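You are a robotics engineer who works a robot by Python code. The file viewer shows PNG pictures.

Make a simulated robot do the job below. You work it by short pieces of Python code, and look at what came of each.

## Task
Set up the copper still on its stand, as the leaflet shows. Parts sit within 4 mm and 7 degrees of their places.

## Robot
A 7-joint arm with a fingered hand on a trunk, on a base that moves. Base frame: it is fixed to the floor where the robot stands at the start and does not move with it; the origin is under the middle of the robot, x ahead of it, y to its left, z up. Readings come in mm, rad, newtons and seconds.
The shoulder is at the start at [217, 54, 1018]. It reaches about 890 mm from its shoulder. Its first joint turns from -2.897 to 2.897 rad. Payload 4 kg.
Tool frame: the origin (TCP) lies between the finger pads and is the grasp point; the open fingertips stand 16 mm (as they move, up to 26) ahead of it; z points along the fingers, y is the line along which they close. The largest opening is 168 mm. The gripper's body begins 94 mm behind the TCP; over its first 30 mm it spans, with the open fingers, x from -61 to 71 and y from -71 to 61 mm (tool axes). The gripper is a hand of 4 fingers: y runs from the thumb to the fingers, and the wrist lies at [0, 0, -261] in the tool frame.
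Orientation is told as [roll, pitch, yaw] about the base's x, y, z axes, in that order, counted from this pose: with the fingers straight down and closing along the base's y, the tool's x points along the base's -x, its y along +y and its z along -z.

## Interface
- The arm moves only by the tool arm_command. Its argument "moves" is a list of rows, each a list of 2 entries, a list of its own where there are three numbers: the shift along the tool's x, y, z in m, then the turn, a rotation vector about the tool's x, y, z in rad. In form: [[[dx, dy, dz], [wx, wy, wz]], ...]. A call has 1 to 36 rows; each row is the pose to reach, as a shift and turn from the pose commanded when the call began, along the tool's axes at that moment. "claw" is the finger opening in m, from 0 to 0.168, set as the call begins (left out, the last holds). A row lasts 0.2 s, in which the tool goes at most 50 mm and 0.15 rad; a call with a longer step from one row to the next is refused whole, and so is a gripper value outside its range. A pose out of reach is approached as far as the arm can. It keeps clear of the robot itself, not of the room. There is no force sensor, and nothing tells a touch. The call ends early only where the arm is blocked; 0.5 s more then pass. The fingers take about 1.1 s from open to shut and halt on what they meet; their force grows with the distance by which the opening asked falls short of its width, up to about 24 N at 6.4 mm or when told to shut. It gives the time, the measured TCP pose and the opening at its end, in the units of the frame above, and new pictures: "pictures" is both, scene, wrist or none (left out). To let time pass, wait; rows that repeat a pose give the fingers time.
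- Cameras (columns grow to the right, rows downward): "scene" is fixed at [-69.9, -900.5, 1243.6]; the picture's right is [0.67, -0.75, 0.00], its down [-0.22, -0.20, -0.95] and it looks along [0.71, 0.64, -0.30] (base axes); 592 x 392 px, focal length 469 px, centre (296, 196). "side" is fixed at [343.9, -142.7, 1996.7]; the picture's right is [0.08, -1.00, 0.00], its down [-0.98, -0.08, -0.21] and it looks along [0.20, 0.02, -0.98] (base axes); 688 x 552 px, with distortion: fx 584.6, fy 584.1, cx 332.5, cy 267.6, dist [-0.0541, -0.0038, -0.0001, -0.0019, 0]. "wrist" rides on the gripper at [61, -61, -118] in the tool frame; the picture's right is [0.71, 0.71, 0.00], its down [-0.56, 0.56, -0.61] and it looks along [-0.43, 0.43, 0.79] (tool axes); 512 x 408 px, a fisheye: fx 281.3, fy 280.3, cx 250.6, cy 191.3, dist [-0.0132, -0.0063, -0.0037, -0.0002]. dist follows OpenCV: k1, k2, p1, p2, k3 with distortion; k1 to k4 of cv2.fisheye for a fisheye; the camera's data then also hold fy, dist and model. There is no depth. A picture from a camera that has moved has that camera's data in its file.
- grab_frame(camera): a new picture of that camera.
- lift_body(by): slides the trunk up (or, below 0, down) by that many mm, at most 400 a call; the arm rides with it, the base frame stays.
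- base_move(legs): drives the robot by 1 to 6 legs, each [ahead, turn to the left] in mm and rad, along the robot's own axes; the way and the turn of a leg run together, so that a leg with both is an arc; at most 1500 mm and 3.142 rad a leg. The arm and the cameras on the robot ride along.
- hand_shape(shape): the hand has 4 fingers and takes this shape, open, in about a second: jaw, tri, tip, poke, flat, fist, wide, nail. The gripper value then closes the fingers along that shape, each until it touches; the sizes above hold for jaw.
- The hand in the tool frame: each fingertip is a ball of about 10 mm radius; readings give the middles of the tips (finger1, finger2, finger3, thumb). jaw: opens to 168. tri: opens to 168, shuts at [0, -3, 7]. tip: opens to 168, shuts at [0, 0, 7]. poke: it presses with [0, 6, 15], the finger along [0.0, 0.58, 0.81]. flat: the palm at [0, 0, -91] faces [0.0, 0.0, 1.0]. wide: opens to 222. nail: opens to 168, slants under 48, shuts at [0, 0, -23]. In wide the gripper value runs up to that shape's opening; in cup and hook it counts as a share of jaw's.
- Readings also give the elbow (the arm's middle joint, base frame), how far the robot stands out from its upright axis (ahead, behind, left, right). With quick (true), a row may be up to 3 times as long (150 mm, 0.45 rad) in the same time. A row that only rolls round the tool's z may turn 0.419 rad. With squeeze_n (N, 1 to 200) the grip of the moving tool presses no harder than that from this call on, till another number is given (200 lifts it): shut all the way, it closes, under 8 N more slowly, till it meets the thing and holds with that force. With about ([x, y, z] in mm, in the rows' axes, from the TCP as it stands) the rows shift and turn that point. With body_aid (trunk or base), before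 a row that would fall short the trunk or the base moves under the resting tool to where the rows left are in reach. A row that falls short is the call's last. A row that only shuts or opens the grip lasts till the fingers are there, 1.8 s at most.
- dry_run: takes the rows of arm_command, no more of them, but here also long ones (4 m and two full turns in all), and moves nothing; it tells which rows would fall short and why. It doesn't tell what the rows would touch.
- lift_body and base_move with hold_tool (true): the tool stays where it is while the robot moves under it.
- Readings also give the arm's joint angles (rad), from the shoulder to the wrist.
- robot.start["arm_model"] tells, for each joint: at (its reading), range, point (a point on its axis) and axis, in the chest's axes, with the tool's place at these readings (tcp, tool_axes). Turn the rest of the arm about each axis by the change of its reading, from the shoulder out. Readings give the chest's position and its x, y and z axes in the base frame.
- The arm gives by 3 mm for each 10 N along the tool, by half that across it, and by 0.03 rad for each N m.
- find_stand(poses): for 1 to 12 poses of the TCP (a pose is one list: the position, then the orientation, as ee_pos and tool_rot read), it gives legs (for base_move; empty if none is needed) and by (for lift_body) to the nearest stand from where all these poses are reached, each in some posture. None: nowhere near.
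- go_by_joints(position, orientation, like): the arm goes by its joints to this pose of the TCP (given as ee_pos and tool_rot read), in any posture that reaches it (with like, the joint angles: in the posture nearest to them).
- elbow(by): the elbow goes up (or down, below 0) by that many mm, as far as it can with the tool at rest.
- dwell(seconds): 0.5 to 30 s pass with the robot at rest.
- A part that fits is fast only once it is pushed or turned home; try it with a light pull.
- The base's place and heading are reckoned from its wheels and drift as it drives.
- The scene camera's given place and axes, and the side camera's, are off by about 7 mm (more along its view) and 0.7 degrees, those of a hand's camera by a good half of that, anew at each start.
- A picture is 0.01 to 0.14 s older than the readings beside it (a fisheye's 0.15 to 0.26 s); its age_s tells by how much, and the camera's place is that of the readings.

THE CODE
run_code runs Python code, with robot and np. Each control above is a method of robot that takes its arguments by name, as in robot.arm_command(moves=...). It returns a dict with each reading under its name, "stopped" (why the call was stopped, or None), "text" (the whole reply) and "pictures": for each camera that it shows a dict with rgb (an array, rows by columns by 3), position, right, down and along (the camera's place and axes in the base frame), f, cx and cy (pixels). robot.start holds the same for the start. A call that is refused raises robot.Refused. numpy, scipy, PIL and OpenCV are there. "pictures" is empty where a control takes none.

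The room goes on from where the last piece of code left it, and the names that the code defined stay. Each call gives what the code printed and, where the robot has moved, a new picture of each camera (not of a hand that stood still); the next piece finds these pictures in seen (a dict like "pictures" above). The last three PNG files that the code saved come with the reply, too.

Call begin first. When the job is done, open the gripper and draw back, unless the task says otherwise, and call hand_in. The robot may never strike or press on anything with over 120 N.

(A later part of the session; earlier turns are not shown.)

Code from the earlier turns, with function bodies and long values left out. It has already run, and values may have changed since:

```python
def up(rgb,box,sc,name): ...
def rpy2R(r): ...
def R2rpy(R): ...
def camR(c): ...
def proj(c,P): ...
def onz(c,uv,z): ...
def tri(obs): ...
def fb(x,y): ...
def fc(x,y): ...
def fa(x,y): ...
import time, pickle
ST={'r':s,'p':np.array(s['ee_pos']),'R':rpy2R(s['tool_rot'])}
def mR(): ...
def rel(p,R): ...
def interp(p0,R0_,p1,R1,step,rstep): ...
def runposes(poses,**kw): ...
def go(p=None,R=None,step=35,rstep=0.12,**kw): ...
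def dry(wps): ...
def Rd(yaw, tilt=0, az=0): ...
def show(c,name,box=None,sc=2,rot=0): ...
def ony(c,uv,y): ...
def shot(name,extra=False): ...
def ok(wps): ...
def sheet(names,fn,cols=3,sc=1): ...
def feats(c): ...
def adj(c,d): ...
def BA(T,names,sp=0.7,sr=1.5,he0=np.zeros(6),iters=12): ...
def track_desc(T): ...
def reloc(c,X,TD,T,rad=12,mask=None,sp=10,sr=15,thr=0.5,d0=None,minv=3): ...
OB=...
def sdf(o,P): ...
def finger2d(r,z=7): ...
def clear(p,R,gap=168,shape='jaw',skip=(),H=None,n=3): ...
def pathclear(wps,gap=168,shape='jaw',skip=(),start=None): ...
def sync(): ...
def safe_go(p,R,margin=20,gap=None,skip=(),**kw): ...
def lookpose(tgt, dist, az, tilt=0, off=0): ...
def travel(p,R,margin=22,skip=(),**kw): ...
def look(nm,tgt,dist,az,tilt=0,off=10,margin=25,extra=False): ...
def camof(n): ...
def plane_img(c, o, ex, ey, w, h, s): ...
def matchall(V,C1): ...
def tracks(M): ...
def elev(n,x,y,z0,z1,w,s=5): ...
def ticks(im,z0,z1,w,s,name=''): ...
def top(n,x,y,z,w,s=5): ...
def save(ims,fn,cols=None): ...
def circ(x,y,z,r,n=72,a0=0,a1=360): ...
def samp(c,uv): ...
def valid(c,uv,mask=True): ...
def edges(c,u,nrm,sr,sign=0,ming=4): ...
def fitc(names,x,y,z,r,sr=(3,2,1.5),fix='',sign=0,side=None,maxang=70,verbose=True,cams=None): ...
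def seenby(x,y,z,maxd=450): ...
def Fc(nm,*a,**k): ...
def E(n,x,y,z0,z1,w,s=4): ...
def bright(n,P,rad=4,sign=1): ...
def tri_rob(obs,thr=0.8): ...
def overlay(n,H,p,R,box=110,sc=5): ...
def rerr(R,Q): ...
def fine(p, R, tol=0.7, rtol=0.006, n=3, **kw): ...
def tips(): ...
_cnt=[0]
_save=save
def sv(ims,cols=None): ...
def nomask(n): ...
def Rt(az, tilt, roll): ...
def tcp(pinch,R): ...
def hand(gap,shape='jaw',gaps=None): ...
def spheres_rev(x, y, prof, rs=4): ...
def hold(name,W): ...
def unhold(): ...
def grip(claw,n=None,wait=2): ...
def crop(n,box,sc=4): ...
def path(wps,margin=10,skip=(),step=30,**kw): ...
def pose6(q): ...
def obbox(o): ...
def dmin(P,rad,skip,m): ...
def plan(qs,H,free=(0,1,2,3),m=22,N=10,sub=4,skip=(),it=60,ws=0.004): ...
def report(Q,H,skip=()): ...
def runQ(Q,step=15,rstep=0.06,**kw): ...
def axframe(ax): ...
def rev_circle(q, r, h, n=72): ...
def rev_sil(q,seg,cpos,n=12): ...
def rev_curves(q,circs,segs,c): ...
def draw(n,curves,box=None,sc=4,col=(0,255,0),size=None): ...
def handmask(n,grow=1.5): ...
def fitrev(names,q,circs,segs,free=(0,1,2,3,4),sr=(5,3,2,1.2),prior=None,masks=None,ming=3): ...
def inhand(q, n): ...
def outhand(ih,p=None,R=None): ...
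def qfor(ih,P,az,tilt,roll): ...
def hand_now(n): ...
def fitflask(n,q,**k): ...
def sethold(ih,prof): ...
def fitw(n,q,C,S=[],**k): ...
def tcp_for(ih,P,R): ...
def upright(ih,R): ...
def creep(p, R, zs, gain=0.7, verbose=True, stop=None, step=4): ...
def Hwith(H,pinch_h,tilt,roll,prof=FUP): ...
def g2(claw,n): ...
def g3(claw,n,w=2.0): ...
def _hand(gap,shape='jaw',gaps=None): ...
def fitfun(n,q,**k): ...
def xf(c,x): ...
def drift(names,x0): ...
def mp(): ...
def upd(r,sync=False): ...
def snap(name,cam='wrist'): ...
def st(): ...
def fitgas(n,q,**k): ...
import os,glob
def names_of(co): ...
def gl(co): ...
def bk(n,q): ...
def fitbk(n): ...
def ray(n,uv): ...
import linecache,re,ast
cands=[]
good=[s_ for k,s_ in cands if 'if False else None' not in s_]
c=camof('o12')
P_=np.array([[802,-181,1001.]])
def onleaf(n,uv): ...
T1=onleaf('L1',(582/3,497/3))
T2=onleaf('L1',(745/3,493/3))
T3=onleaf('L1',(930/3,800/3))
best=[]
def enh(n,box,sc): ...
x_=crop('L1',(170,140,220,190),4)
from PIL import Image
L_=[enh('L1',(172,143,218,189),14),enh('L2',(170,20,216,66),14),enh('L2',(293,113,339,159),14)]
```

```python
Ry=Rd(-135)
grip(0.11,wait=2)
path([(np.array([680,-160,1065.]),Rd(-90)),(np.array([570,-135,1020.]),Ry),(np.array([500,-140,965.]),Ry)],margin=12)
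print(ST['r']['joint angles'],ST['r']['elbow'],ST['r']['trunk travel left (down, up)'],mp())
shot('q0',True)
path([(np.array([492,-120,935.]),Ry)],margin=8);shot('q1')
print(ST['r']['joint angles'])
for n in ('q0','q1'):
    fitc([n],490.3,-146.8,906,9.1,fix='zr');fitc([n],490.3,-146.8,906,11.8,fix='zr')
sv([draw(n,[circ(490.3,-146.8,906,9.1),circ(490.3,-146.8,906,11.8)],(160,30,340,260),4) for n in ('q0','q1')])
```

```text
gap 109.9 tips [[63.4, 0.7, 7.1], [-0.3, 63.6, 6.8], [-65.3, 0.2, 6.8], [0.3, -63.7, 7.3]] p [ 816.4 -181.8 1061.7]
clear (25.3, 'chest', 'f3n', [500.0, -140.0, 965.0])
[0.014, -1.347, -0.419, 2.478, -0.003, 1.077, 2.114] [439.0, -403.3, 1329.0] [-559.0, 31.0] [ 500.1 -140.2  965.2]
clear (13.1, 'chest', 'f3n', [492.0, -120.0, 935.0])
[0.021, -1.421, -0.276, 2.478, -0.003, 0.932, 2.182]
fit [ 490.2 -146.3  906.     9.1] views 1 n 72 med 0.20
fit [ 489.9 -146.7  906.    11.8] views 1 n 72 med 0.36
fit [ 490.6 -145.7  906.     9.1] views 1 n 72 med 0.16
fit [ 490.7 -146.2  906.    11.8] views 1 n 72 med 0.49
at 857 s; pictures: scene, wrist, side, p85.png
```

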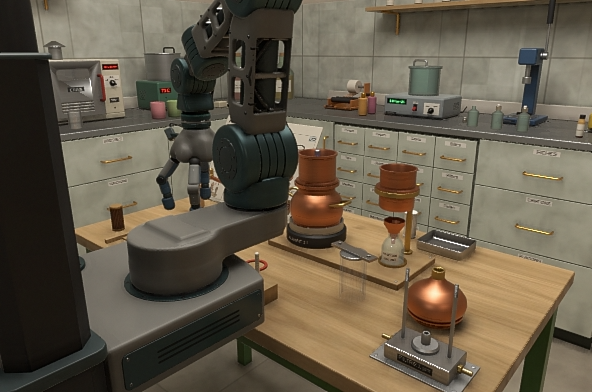

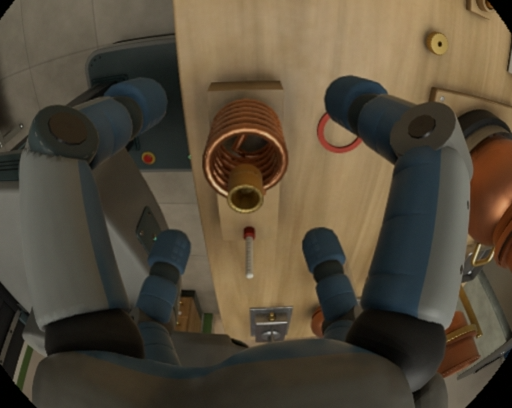

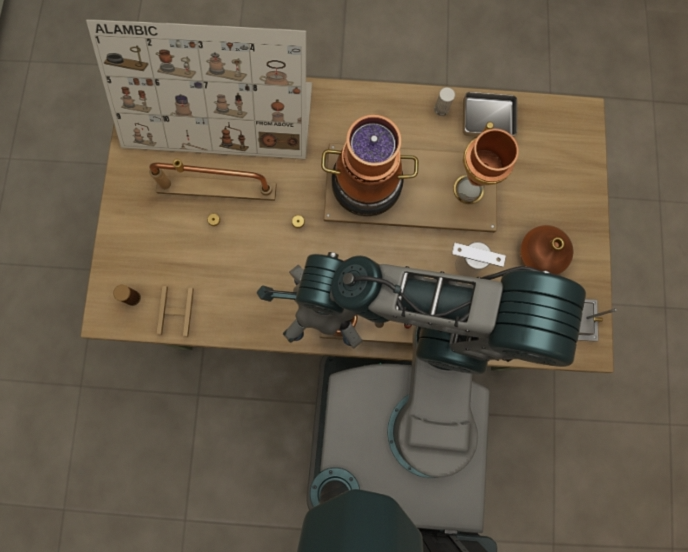

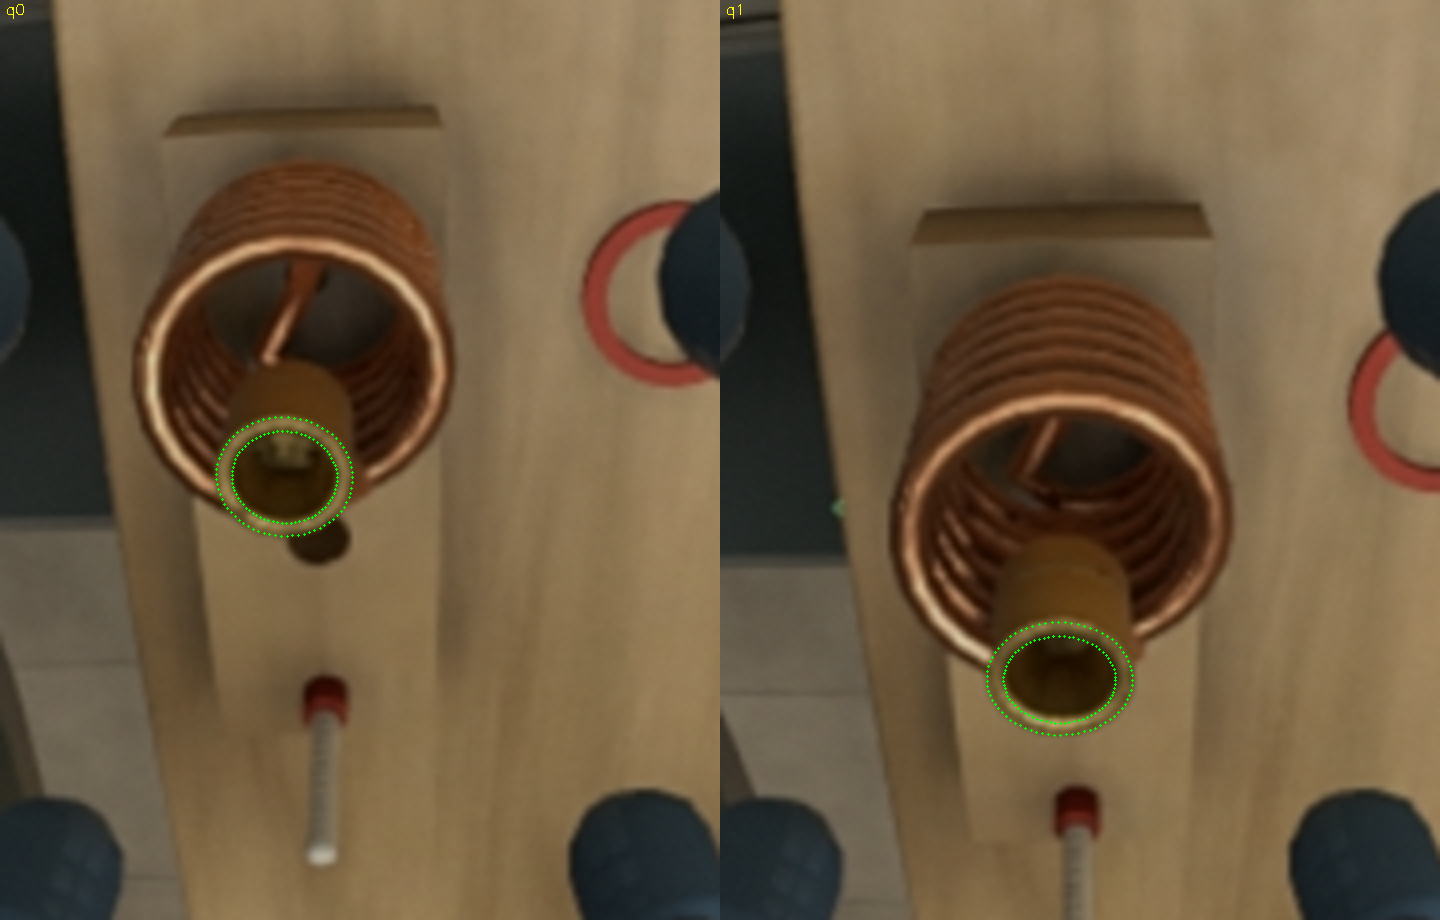

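```python
grip(0.055,wait=3)
pq=np.array([490.4,-146.3,900.])
print(ok([(pq+[0,0,30],Ry),(pq,Ry),(pq+[0,0,70],Ry)])[0])
go(pq+[0,0,32],Ry)
creep(pq,Ry,pq[2]+np.array([20,10,4,1,0]),gain=0.6,step=8)
print(mp()-pq,ST['r']['joint angles'])
shot('q2',True)
sv([crop('q2',(150,60,350,280),4)])
```

```text
gap 53.4 tips [[37.2, -0.2, 6.7], [0.2, 36.9, 7.2], [-37.1, 0.1, 6.6], [0.4, -35.7, 6.9]] p [ 491.2 -117.6  935.7]
True
z 920.0 lag 1.6 exy [ 0.3 -0.3] rot [ 4.2  2.8 -0.8] tipz [6.7 7.2 6.6 6.9] gap 53.7
z 910.0 lag 1.0 exy [ 1.5 -0.8] rot [-0.  -2.8 -3.8] tipz [6.7 7.2 6.6 6.9] gap 53.7
z 904.0 lag 1.2 exy [0.5 0.5] rot [-0.  -2.8 -1.8] tipz [6.7 7.2 6.6 6.9] gap 53.7
z 901.0 lag 0.2 exy [2.1 1.1] rot [ 1.4 -4.2 -1.8] tipz [6.7 7.2 6.6 6.9] gap 53.7
z 900.0 lag 0.4 exy [-0.7 -0.3] rot [ 1.4 -4.2 -1.8] tipz [6.7 7.2 6.6 6.9] gap 53.7
[-0.7 -0.3  0.4] [0.12, -1.529, -0.22, 2.58, 0.007, 0.782, 2.18]
at 863 s; pictures: scene, wrist, side, p86.png
```

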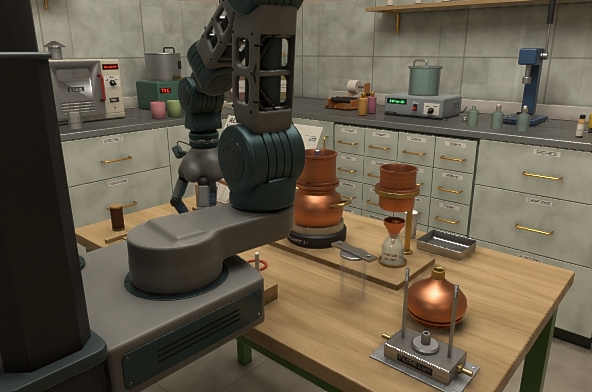

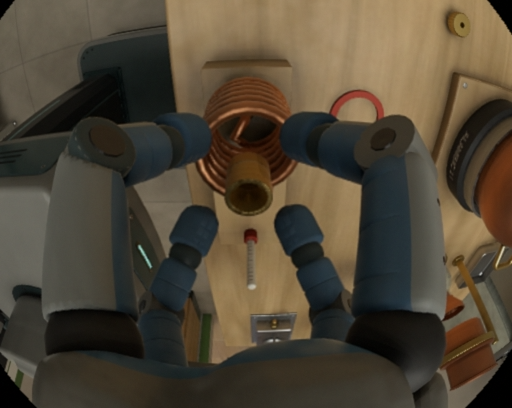

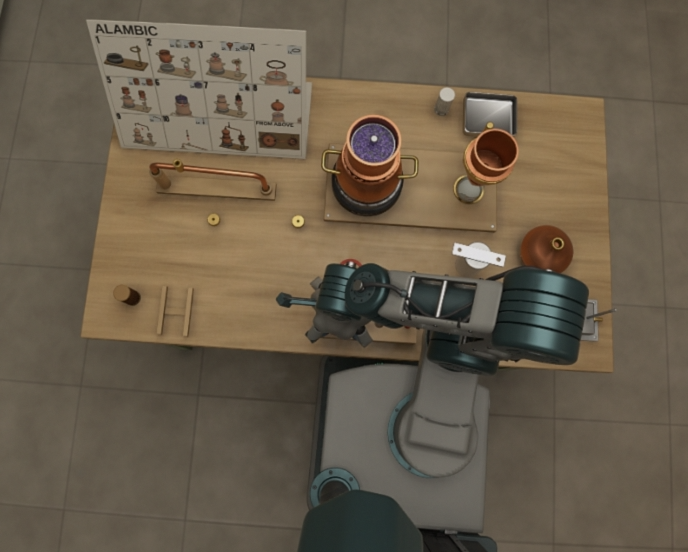

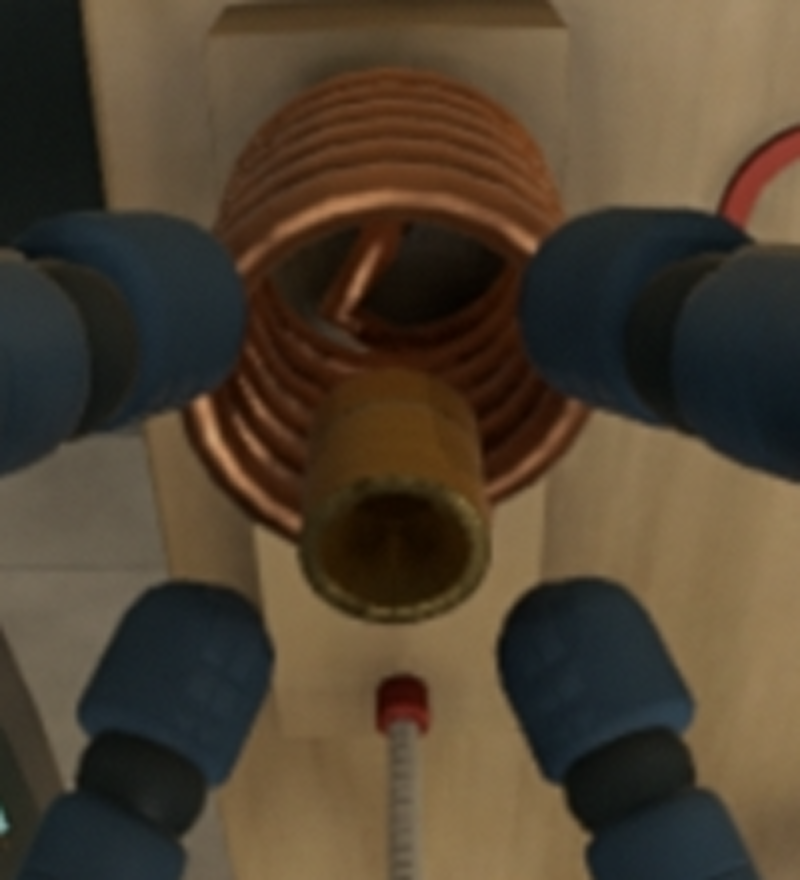

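```python
grip(0.0,5,wait=6)
shot('q3')
grip(0.0,16,wait=3)
creep(pq,Ry,pq[2]+np.array([5,12,22,34,48,60]),gain=0.4,step=5)
print(tips(),ST['r']['joint angles'])
shot('q4',True)
sv([crop(n,(170,50,330,240),5) for n in ('q3','q4')])
```

```text
gap 17.0 tips [[19.8, -0.3, 6.7], [0.8, 21.5, 6.5], [-18.6, -0.1, 6.4], [0.0, -17.9, 7.0]] p [ 489.7 -146.7  900.4]
gap 17.4 tips [[19.8, -0.3, 6.7], [0.1, 20.2, 6.9], [-16.5, 0.4, 6.1], [-0.3, -16.9, 5.4]] p [ 489.8 -146.8  900.1]
z 905.0 lag 0.7 exy [0.6 0.1] rot [-0.  -2.8 -1.8] tipz [6.7 6.9 6.1 5.4] gap 17.4
z 912.0 lag -0.5 exy [-0.5  1.9] rot [ 1.4 -4.2 -1.8] tipz [6.7 6.9 6.1 5.4] gap 17.4
z 922.0 lag 2.5 exy [-1.2  0.2] rot [ 1.4 -4.2 -1.8] tipz [6.7 6.9 6.1 5.4] gap 17.5
z 934.0 lag 0.7 exy [-1.5 -1.3] rot [-0.  -2.8 -1.8] tipz [6.7 6.9 6.1 7.4] gap 16.5
z 948.0 lag -0.4 exy [ 0.7 -1. ] rot [ 1.4 -4.2 -1.8] tipz [6.7 6.9 6.1 7.4] gap 16.5
z 960.0 lag 2.3 exy [ 0.2 -0.2] rot [ 1.4 -4.2 -1.8] tipz [4.8 6.9 6.1 7.4] gap 16.7
[[ 19.3  -0.1   4.8]
 [  0.1  20.2   6.9]
 [-16.5   0.4   6.1]
 [ -0.1 -16.7   7.4]] [0.136, -1.536, -0.347, 2.468, 0.007, 1.021, 2.169]
at 874 s; pictures: scene, wrist, side, p87.png
```

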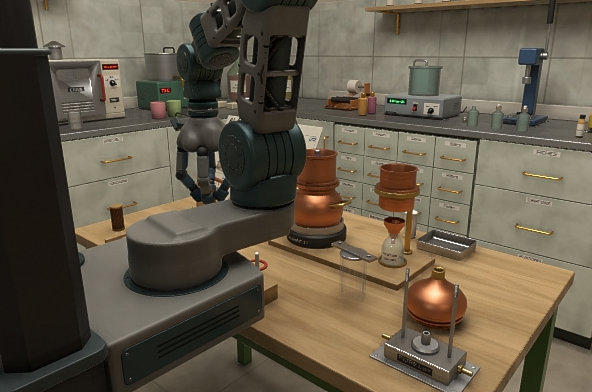

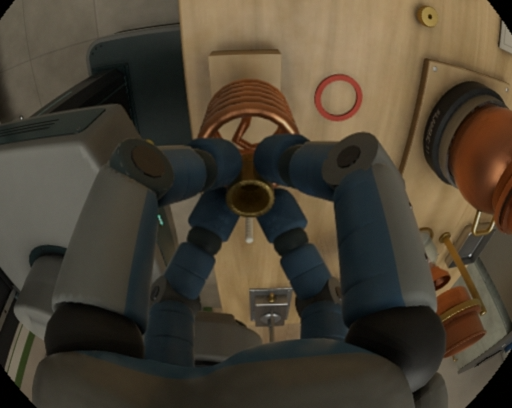

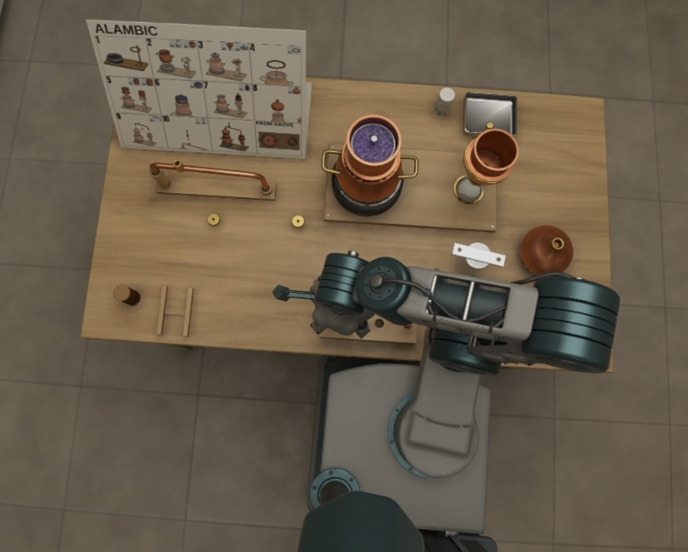

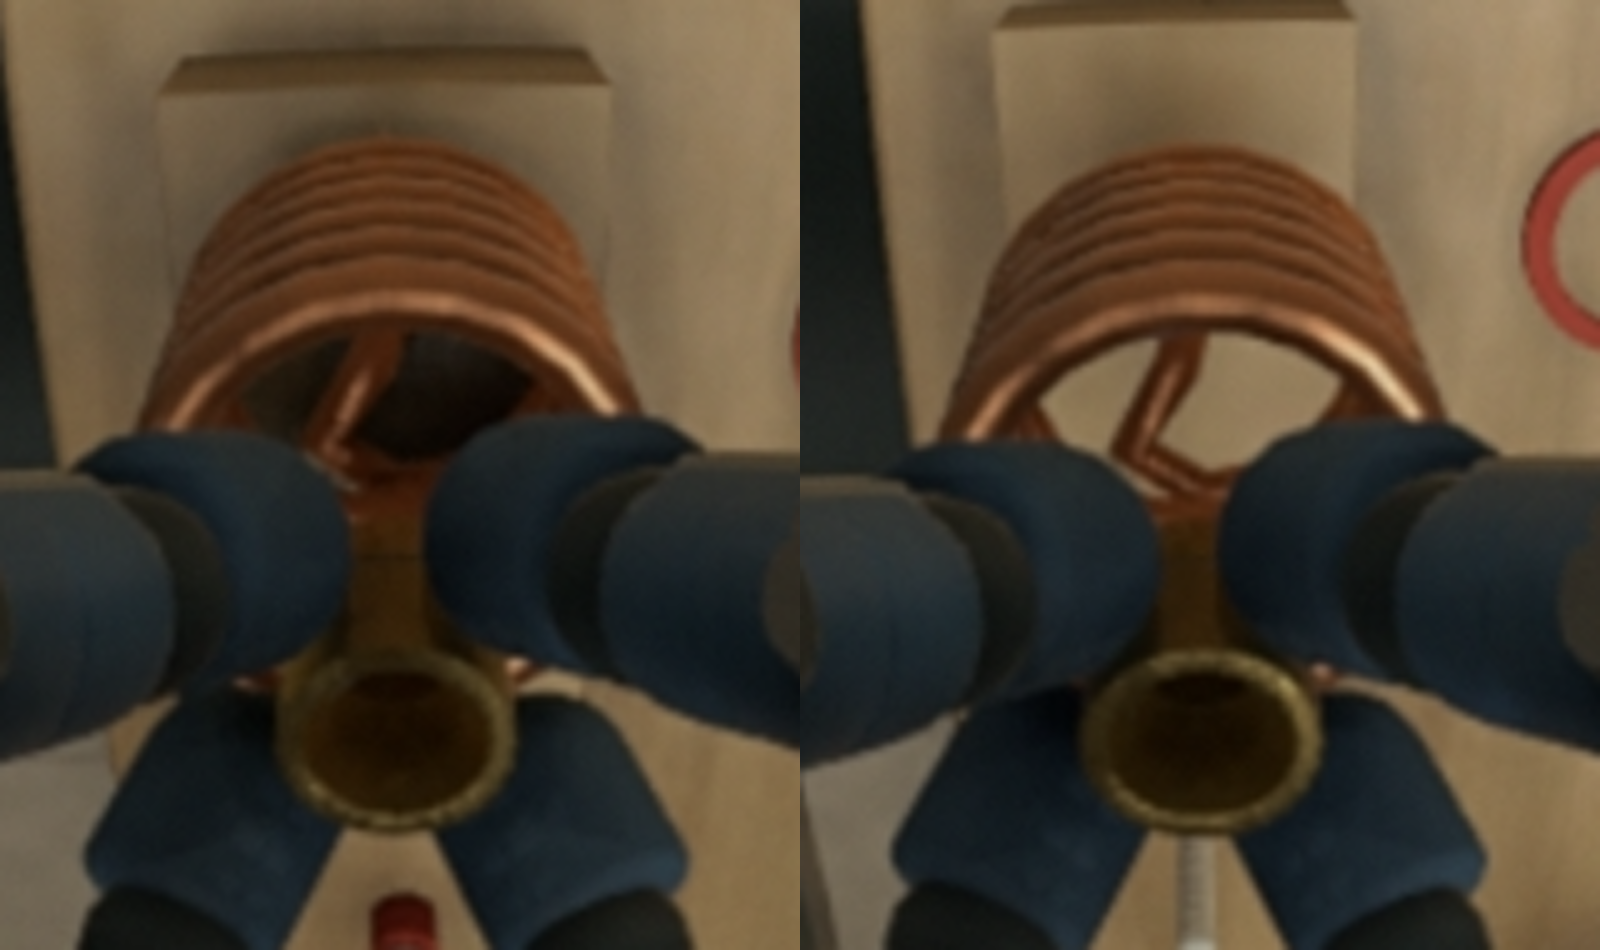

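```python
OB.pop('coil')
IH=inhand([490.4,-146.3,906,0,0],'q3');print(IH)     # reference point: the socket's top
sethold(IH,[(33,-38),(33,-50),(33,-65),(33,-80),(33,-95),(33,-108),(4,-115),(4,-125),(4,-135),(4,-142)])
pt=tcp_for(IH,[804.3,-407.2,1026.5],Ry);print(pt)
WP=[(np.array([560,-135,985.]),Ry),(np.array([640,-160,1080.]),Ry),(np.array([690,-270,1165.]),Ry),(np.r_[pt[:2],1165],Ry)]
path(WP,margin=10,step=20)
fine(np.r_[pt[:2],1160],Ry)
print(mp(),tips(),ST['r']['joint angles'],ST['r']['trunk travel left (down, up)'],outhand(IH))
shot('q5',True)
c=camof('q5_scene');u=proj(c,np.array([[804,-407,1075.]]))[0].astype(int)
CC=[circ(804.3,-407.2,1000.5,37.5),circ(804.3,-407.2,1000,41.2),circ(804.3,-407.2,914,8.2)]
sv([draw('q5',CC,(160,10,340,240),4),draw('q5_scene',CC,(u[0]-45,u[1]-55,u[0]+45,u[1]+55),9)])
```

```text
(array([ 0.8,  0.2, -5.7]), array([ 0.,  0., -1.]))
[ 803.6 -407.6 1020.8]
clear (24.2, 'cond', 'held', [781.0, -380.0, 1165.0])
[ 804.1 -407.9 1159.8] [[ 19.3  -0.1   4.8]
 [  0.3  19.5   6. ]
 [-16.5   0.4   6.1]
 [ -0.6 -16.8   6.8]] [0.569, -0.604, 0.269, 1.089, 0.002, 1.78, 0.812] [-567.0, 23.0] [ 804.8 -407.5 1165.5    0.2    0.1]
at 884 s; pictures: scene, wrist, side, p88.png
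```

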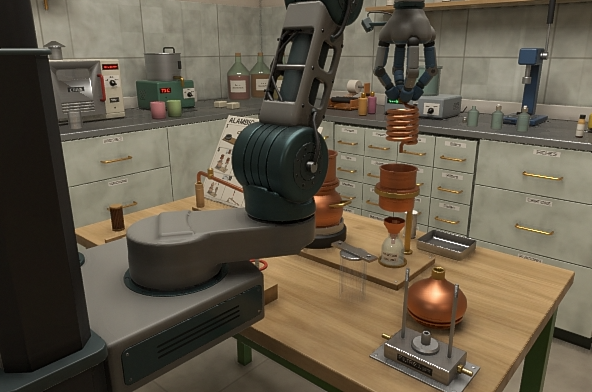

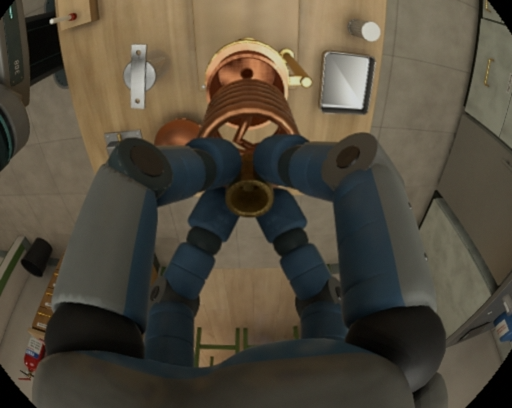

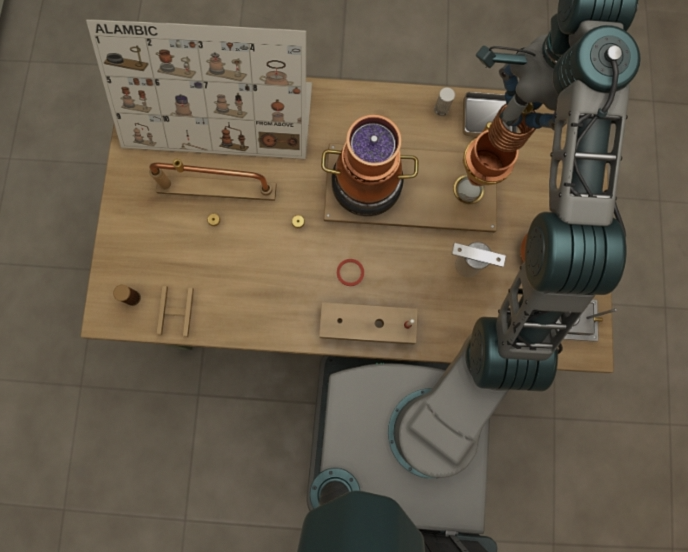

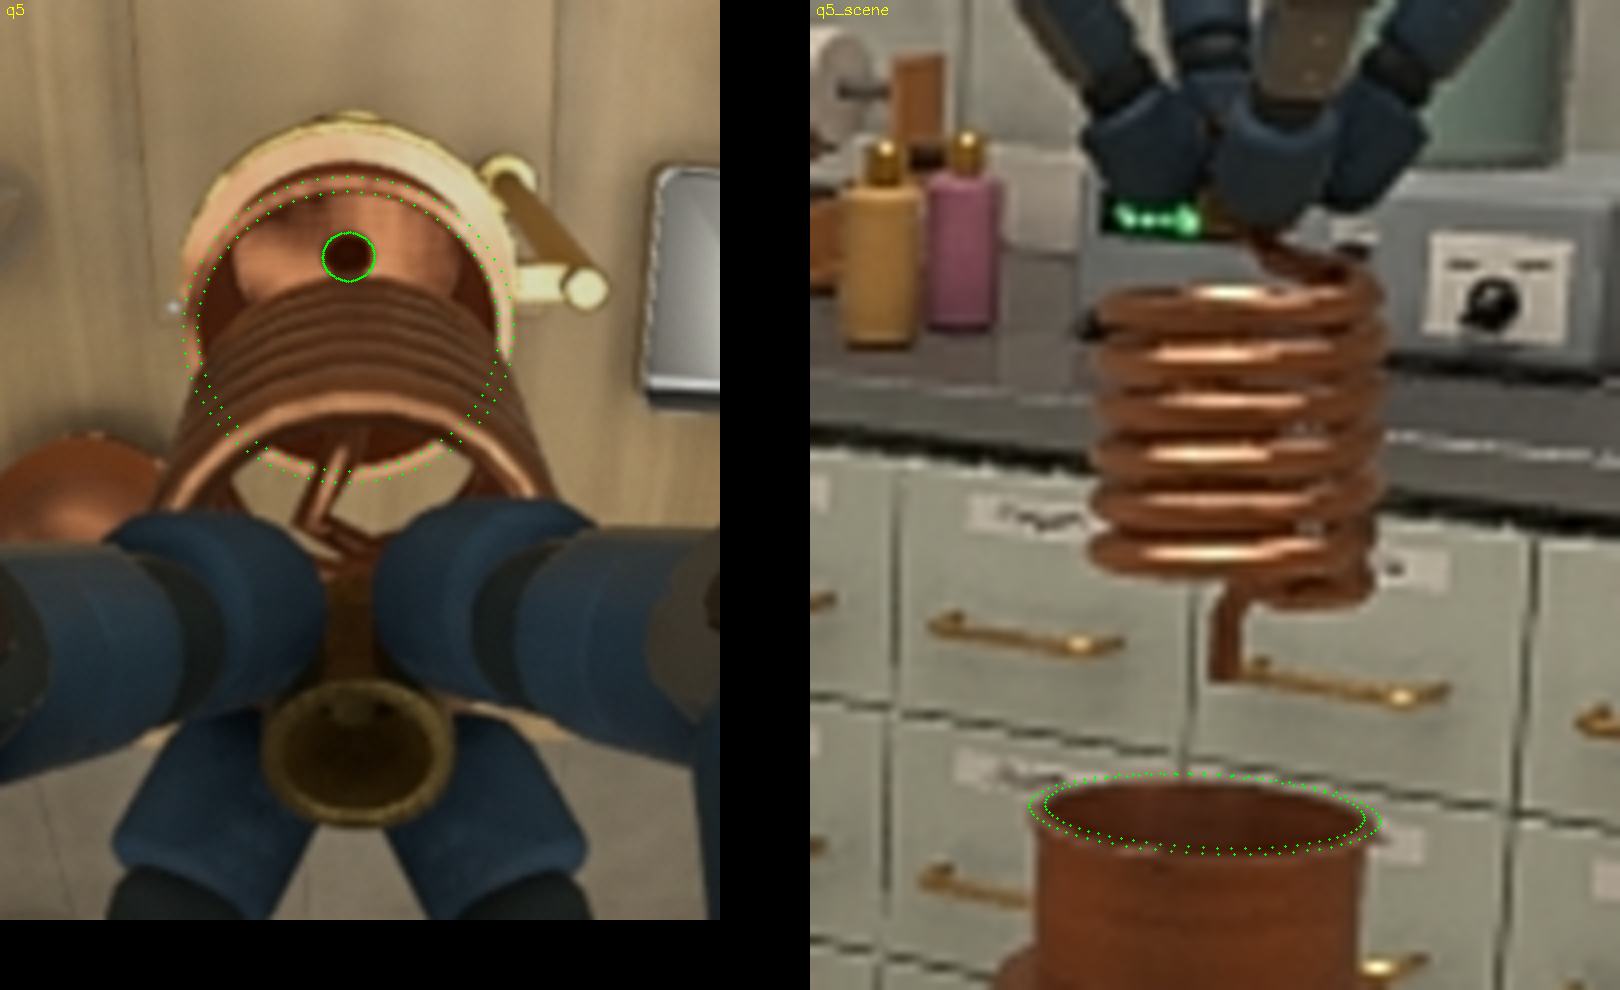

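```python
def axis_pts(x,y,z0,z1,n=30): return np.c_[np.full(n,x),np.full(n,y),np.linspace(z0,z1,n)]
ax_=axis_pts(804.3,-407.2,1000,1170,35)
im1=draw('q5_scene',[ax_],(u[0]-30,u[1]-55,u[0]+30,u[1]+45),10)
im2=E('q5_scene',804.3,-407.2,990,1170,100,5)
im3=draw('q5',[ax_]+[circ(804.3,-407.2,z,33) for z in (1062,1123)],(190,60,310,230),6)
sv([im1,im2,im3])
```

```text
at 884 s; pictures: none, as the robot has not moved
```

```python
sv([im1,im2,im3]);print(im1.shape,im2.shape,im3.shape)
```

```text
(1000, 600, 3) (900, 500, 3) (1020, 720, 3)
at 884 s; pictures: none, as the robot has not moved
```

```python
print(os.getcwd(),[(f_,os.path.getsize(f_),Image.open(f_).size) for f_ in ('p57.png','p58.png','p61.png','p67.png','p68.png','p76.png','p89.png')])
def sv(ims,cols=None):
    _cnt[0]+=1;fn=f'p{_cnt[0]}.png';_save(ims,fn,cols)
    im=Image.open(fn)
    if max(im.size)>2000:
        k=2000/max(im.size);im=im.resize((int(im.size[0]*k),int(im.size[1]*k)),Image.LANCZOS);im.save(fn)
    time.sleep(0.05)
sv([im1,im2,im3])
```

```text
/workdir/runs/start0 [('p57.png', 1510367, (1600, 1360)), ('p58.png', 1265899, (1536, 1224)), ('p61.png', 1089918, (1920, 960)), ('p67.png', 573322, (2160, 720)), ('p68.png', 642016, (2000, 1000)), ('p76.png', 1033424, (2160, 800)), ('p89.png', 1154834, (2160, 1020))]
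at 884 s; pictures: p91.png
```

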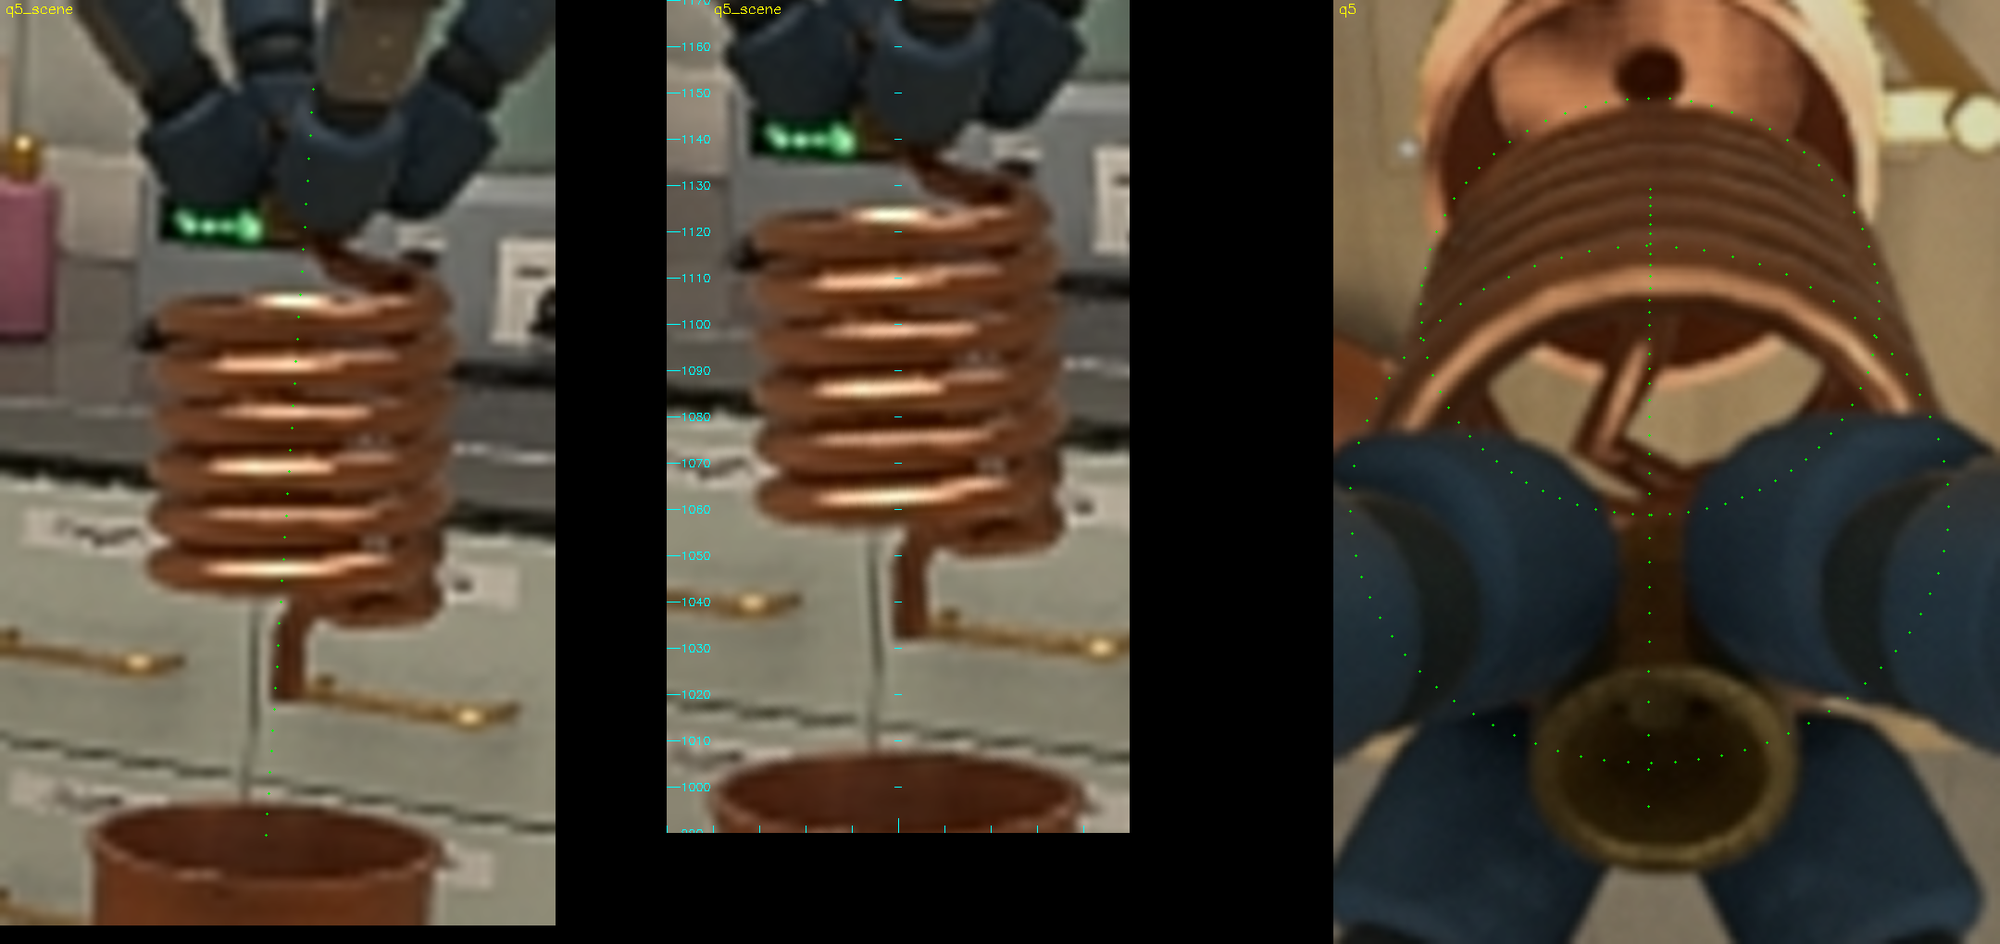

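```python
top_=np.array([805.2,-407.5,1165.5]);bot_=np.array([804.7,-409.9,1032.5]);a_=top_-bot_
IH=inhand([*top_,np.degrees(np.arctan(a_[0]/a_[2])),np.degrees(np.arctan(a_[1]/a_[2]))],'q5')
Ry2=upright(IH,Ry);pt=tcp_for(IH,[804.3,-407.2,1026.5],Ry2);print(pt,IH)
go(np.r_[pt[:2],1150],Ry2,step=4)
creep(pt,Ry2,[1135,1122,1114,1110],gain=0.5)
shot('q6',True);print(outhand(IH))
sv([E('q6_scene',804.3,-407.2,970,1130,100,5),draw('q6',[ax_,CC[0]],(170,40,330,200),5)])
```

```text
[ 803.1 -407.3 1020.9] (array([ 1. ,  0.7, -5.6]), array([ 0., -0., -1.]))
z 1135.0 lag 2.1 exy [0.6 0.4] rot [-1.8 -2.6 -2.8] tipz [4.8 6.  6.1 6.8] gap 17.3
z 1122.0 lag 1.4 exy [1.7 0.6] rot [-1.8 -2.6 -2.8] tipz [4.8 6.  6.1 6.8] gap 17.5
z 1114.0 lag 2.2 exy [ 0.4 -0.3] rot [-1.8 -2.6 -3.8] tipz [4.8 6.  6.1 6.8] gap 17.1
z 1110.0 lag 1.5 exy [-0.1 -1.9] rot [-1.8 -2.6 -2.8] tipz [4.8 6.  6.1 6.8] gap 17.7
[ 804.1 -409.2 1117.2   -0.2    0.1]
at 890 s; pictures: scene, wrist, side, p92.png
```

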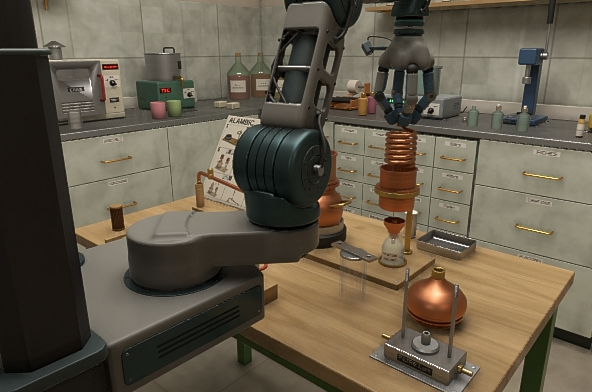

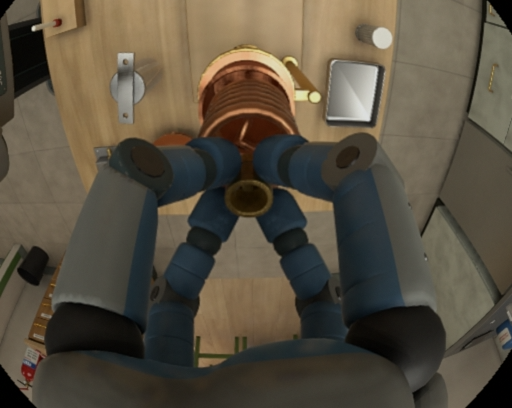

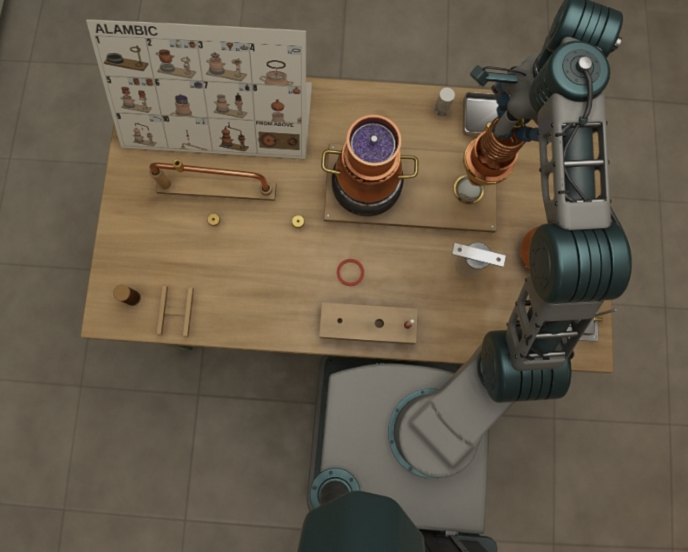

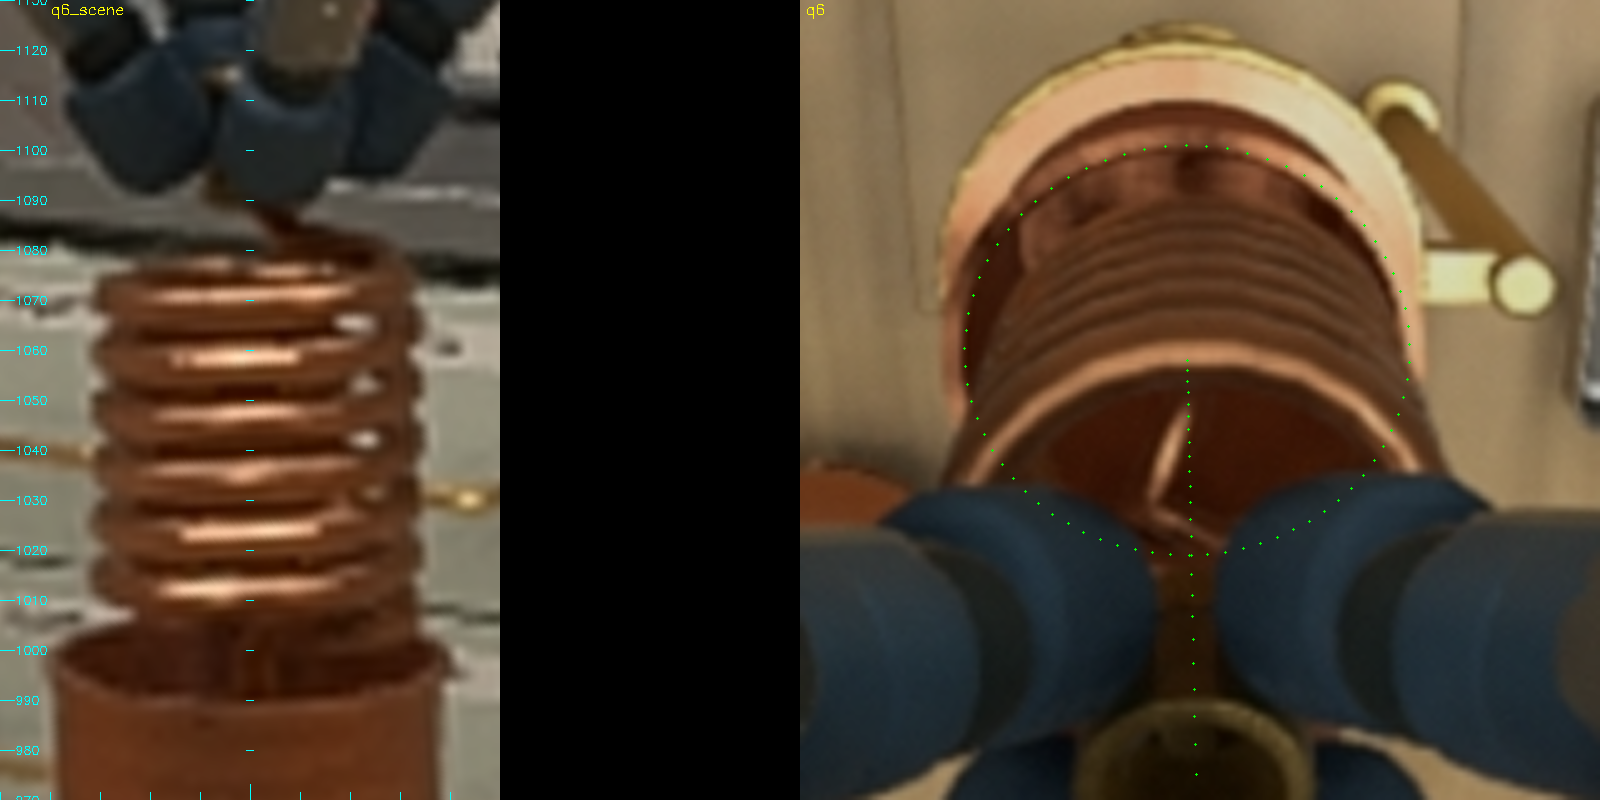

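```python
pt=pt+[-0.8,0.2,0]
lag=creep(pt,Ry2,[1106,1100,1090,1078,1066,1055,1048,1044,1041,1038,1035,1031,1027,1024,1022,1020,1018,1016],gain=0.4,stop=3.8,step=5)
print(mp(),ST['p'],outhand(IH))
shot('q7',True)
sv([E('q7_scene',804.3,-407.2,860,1050,110,5),crop('q7',(160,40,340,230),5)])
```

```text
z 1106.0 lag 1.5 exy [ 0.9 -1.3] rot [-0.4 -4.1  0.2] tipz [4.8 6.  6.1 6.8] gap 17.9
z 1100.0 lag 1.8 exy [-0.3  0.7] rot [-0.4 -4.1  0.2] tipz [4.8 5.9 6.1 6.8] gap 17.6
z 1090.0 lag 1.8 exy [1.  1.1] rot [-0.4 -4.1  0.2] tipz [4.8 7.5 6.1 6.8] gap 16.8
z 1078.0 lag 1.4 exy [0.1 0.9] rot [-0.4 -4.1 -0.8] tipz [4.8 7.5 6.1 6.8] gap 16.5
z 1066.0 lag 3.0 exy [-0.1 -0.7] rot [-1.1 -4.8 -1.8] tipz [4.8 7.8 6.1 6.8] gap 17.4
z 1055.0 lag 1.6 exy [-0.5  1.6] rot [ 2.5  0.2 -1.7] tipz [5.8 7.8 6.1 6.8] gap 16.7
z 1048.0 lag 2.3 exy [1.2 1.4] rot [ 2.5  0.2 -1.7] tipz [5.8 7.8 6.1 6.8] gap 16.3
z 1044.0 lag 1.3 exy [-1.7 -0.2] rot [ 2.5  0.2 -1.7] tipz [5.8 7.8 6.1 6.8] gap 16.3
z 1041.0 lag 1.0 exy [0.1 0. ] rot [ 3.9  1.6 -1.7] tipz [5.8 7.8 6.1 6.8] gap 17.5
z 1038.0 lag 0.6 exy [ 2.6 -1.1] rot [ 3.9  1.6 -1.7] tipz [5.8 7.8 6.1 6.8] gap 17.1
z 1035.0 lag -0.4 exy [-0.5 -0.4] rot [ 2.5  0.2 -3.7] tipz [5.8 7.8 6.1 6.8] gap 16.7
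z 1031.0 lag -0.6 exy [-0.1 -0.7] rot [ 3.9  1.6 -1.7] tipz [5.8 7.8 6.1 6.8] gap 16.7
z 1027.0 lag 0.5 exy [-1.  -0.7] rot [ 2.5  0.2 -1.7] tipz [5.8 7.8 6.1 6.8] gap 16.6
z 1024.0 lag 1.6 exy [-0.7 -0.3] rot [ 3.9  1.6 -1.7] tipz [5.8 7.8 6.1 6.8] gap 16.6
z 1022.0 lag 0.6 exy [ 0.1 -0.6] rot [ 3.9  1.6 -1.7] tipz [5.8 7.8 6.1 6.8] gap 16.2
z 1020.0 lag 0.7 exy [0.9 0.6] rot [ 2.5  0.2 -1.7] tipz [5.8 7.8 6.1 6.8] gap 16.2
z 1018.0 lag 2.4 exy [0.4 0.3] rot [ 3.9 -1.2 -1.7] tipz [5.8 7.8 6.1 6.8] gap 16.7
z 1016.0 lag 6.1 exy [-0.8  1.2] rot [ 6.7 -1.2 -0.7] tipz [5.8 6.  6.1 6.8] gap 17.7
[ 801.5 -405.9 1022.1] [ 801.4 -406.  1016. ] [ 802.7 -405.8 1027.7   -0.1   -0.4]
at 905 s; pictures: scene, wrist, side, p93.png
```

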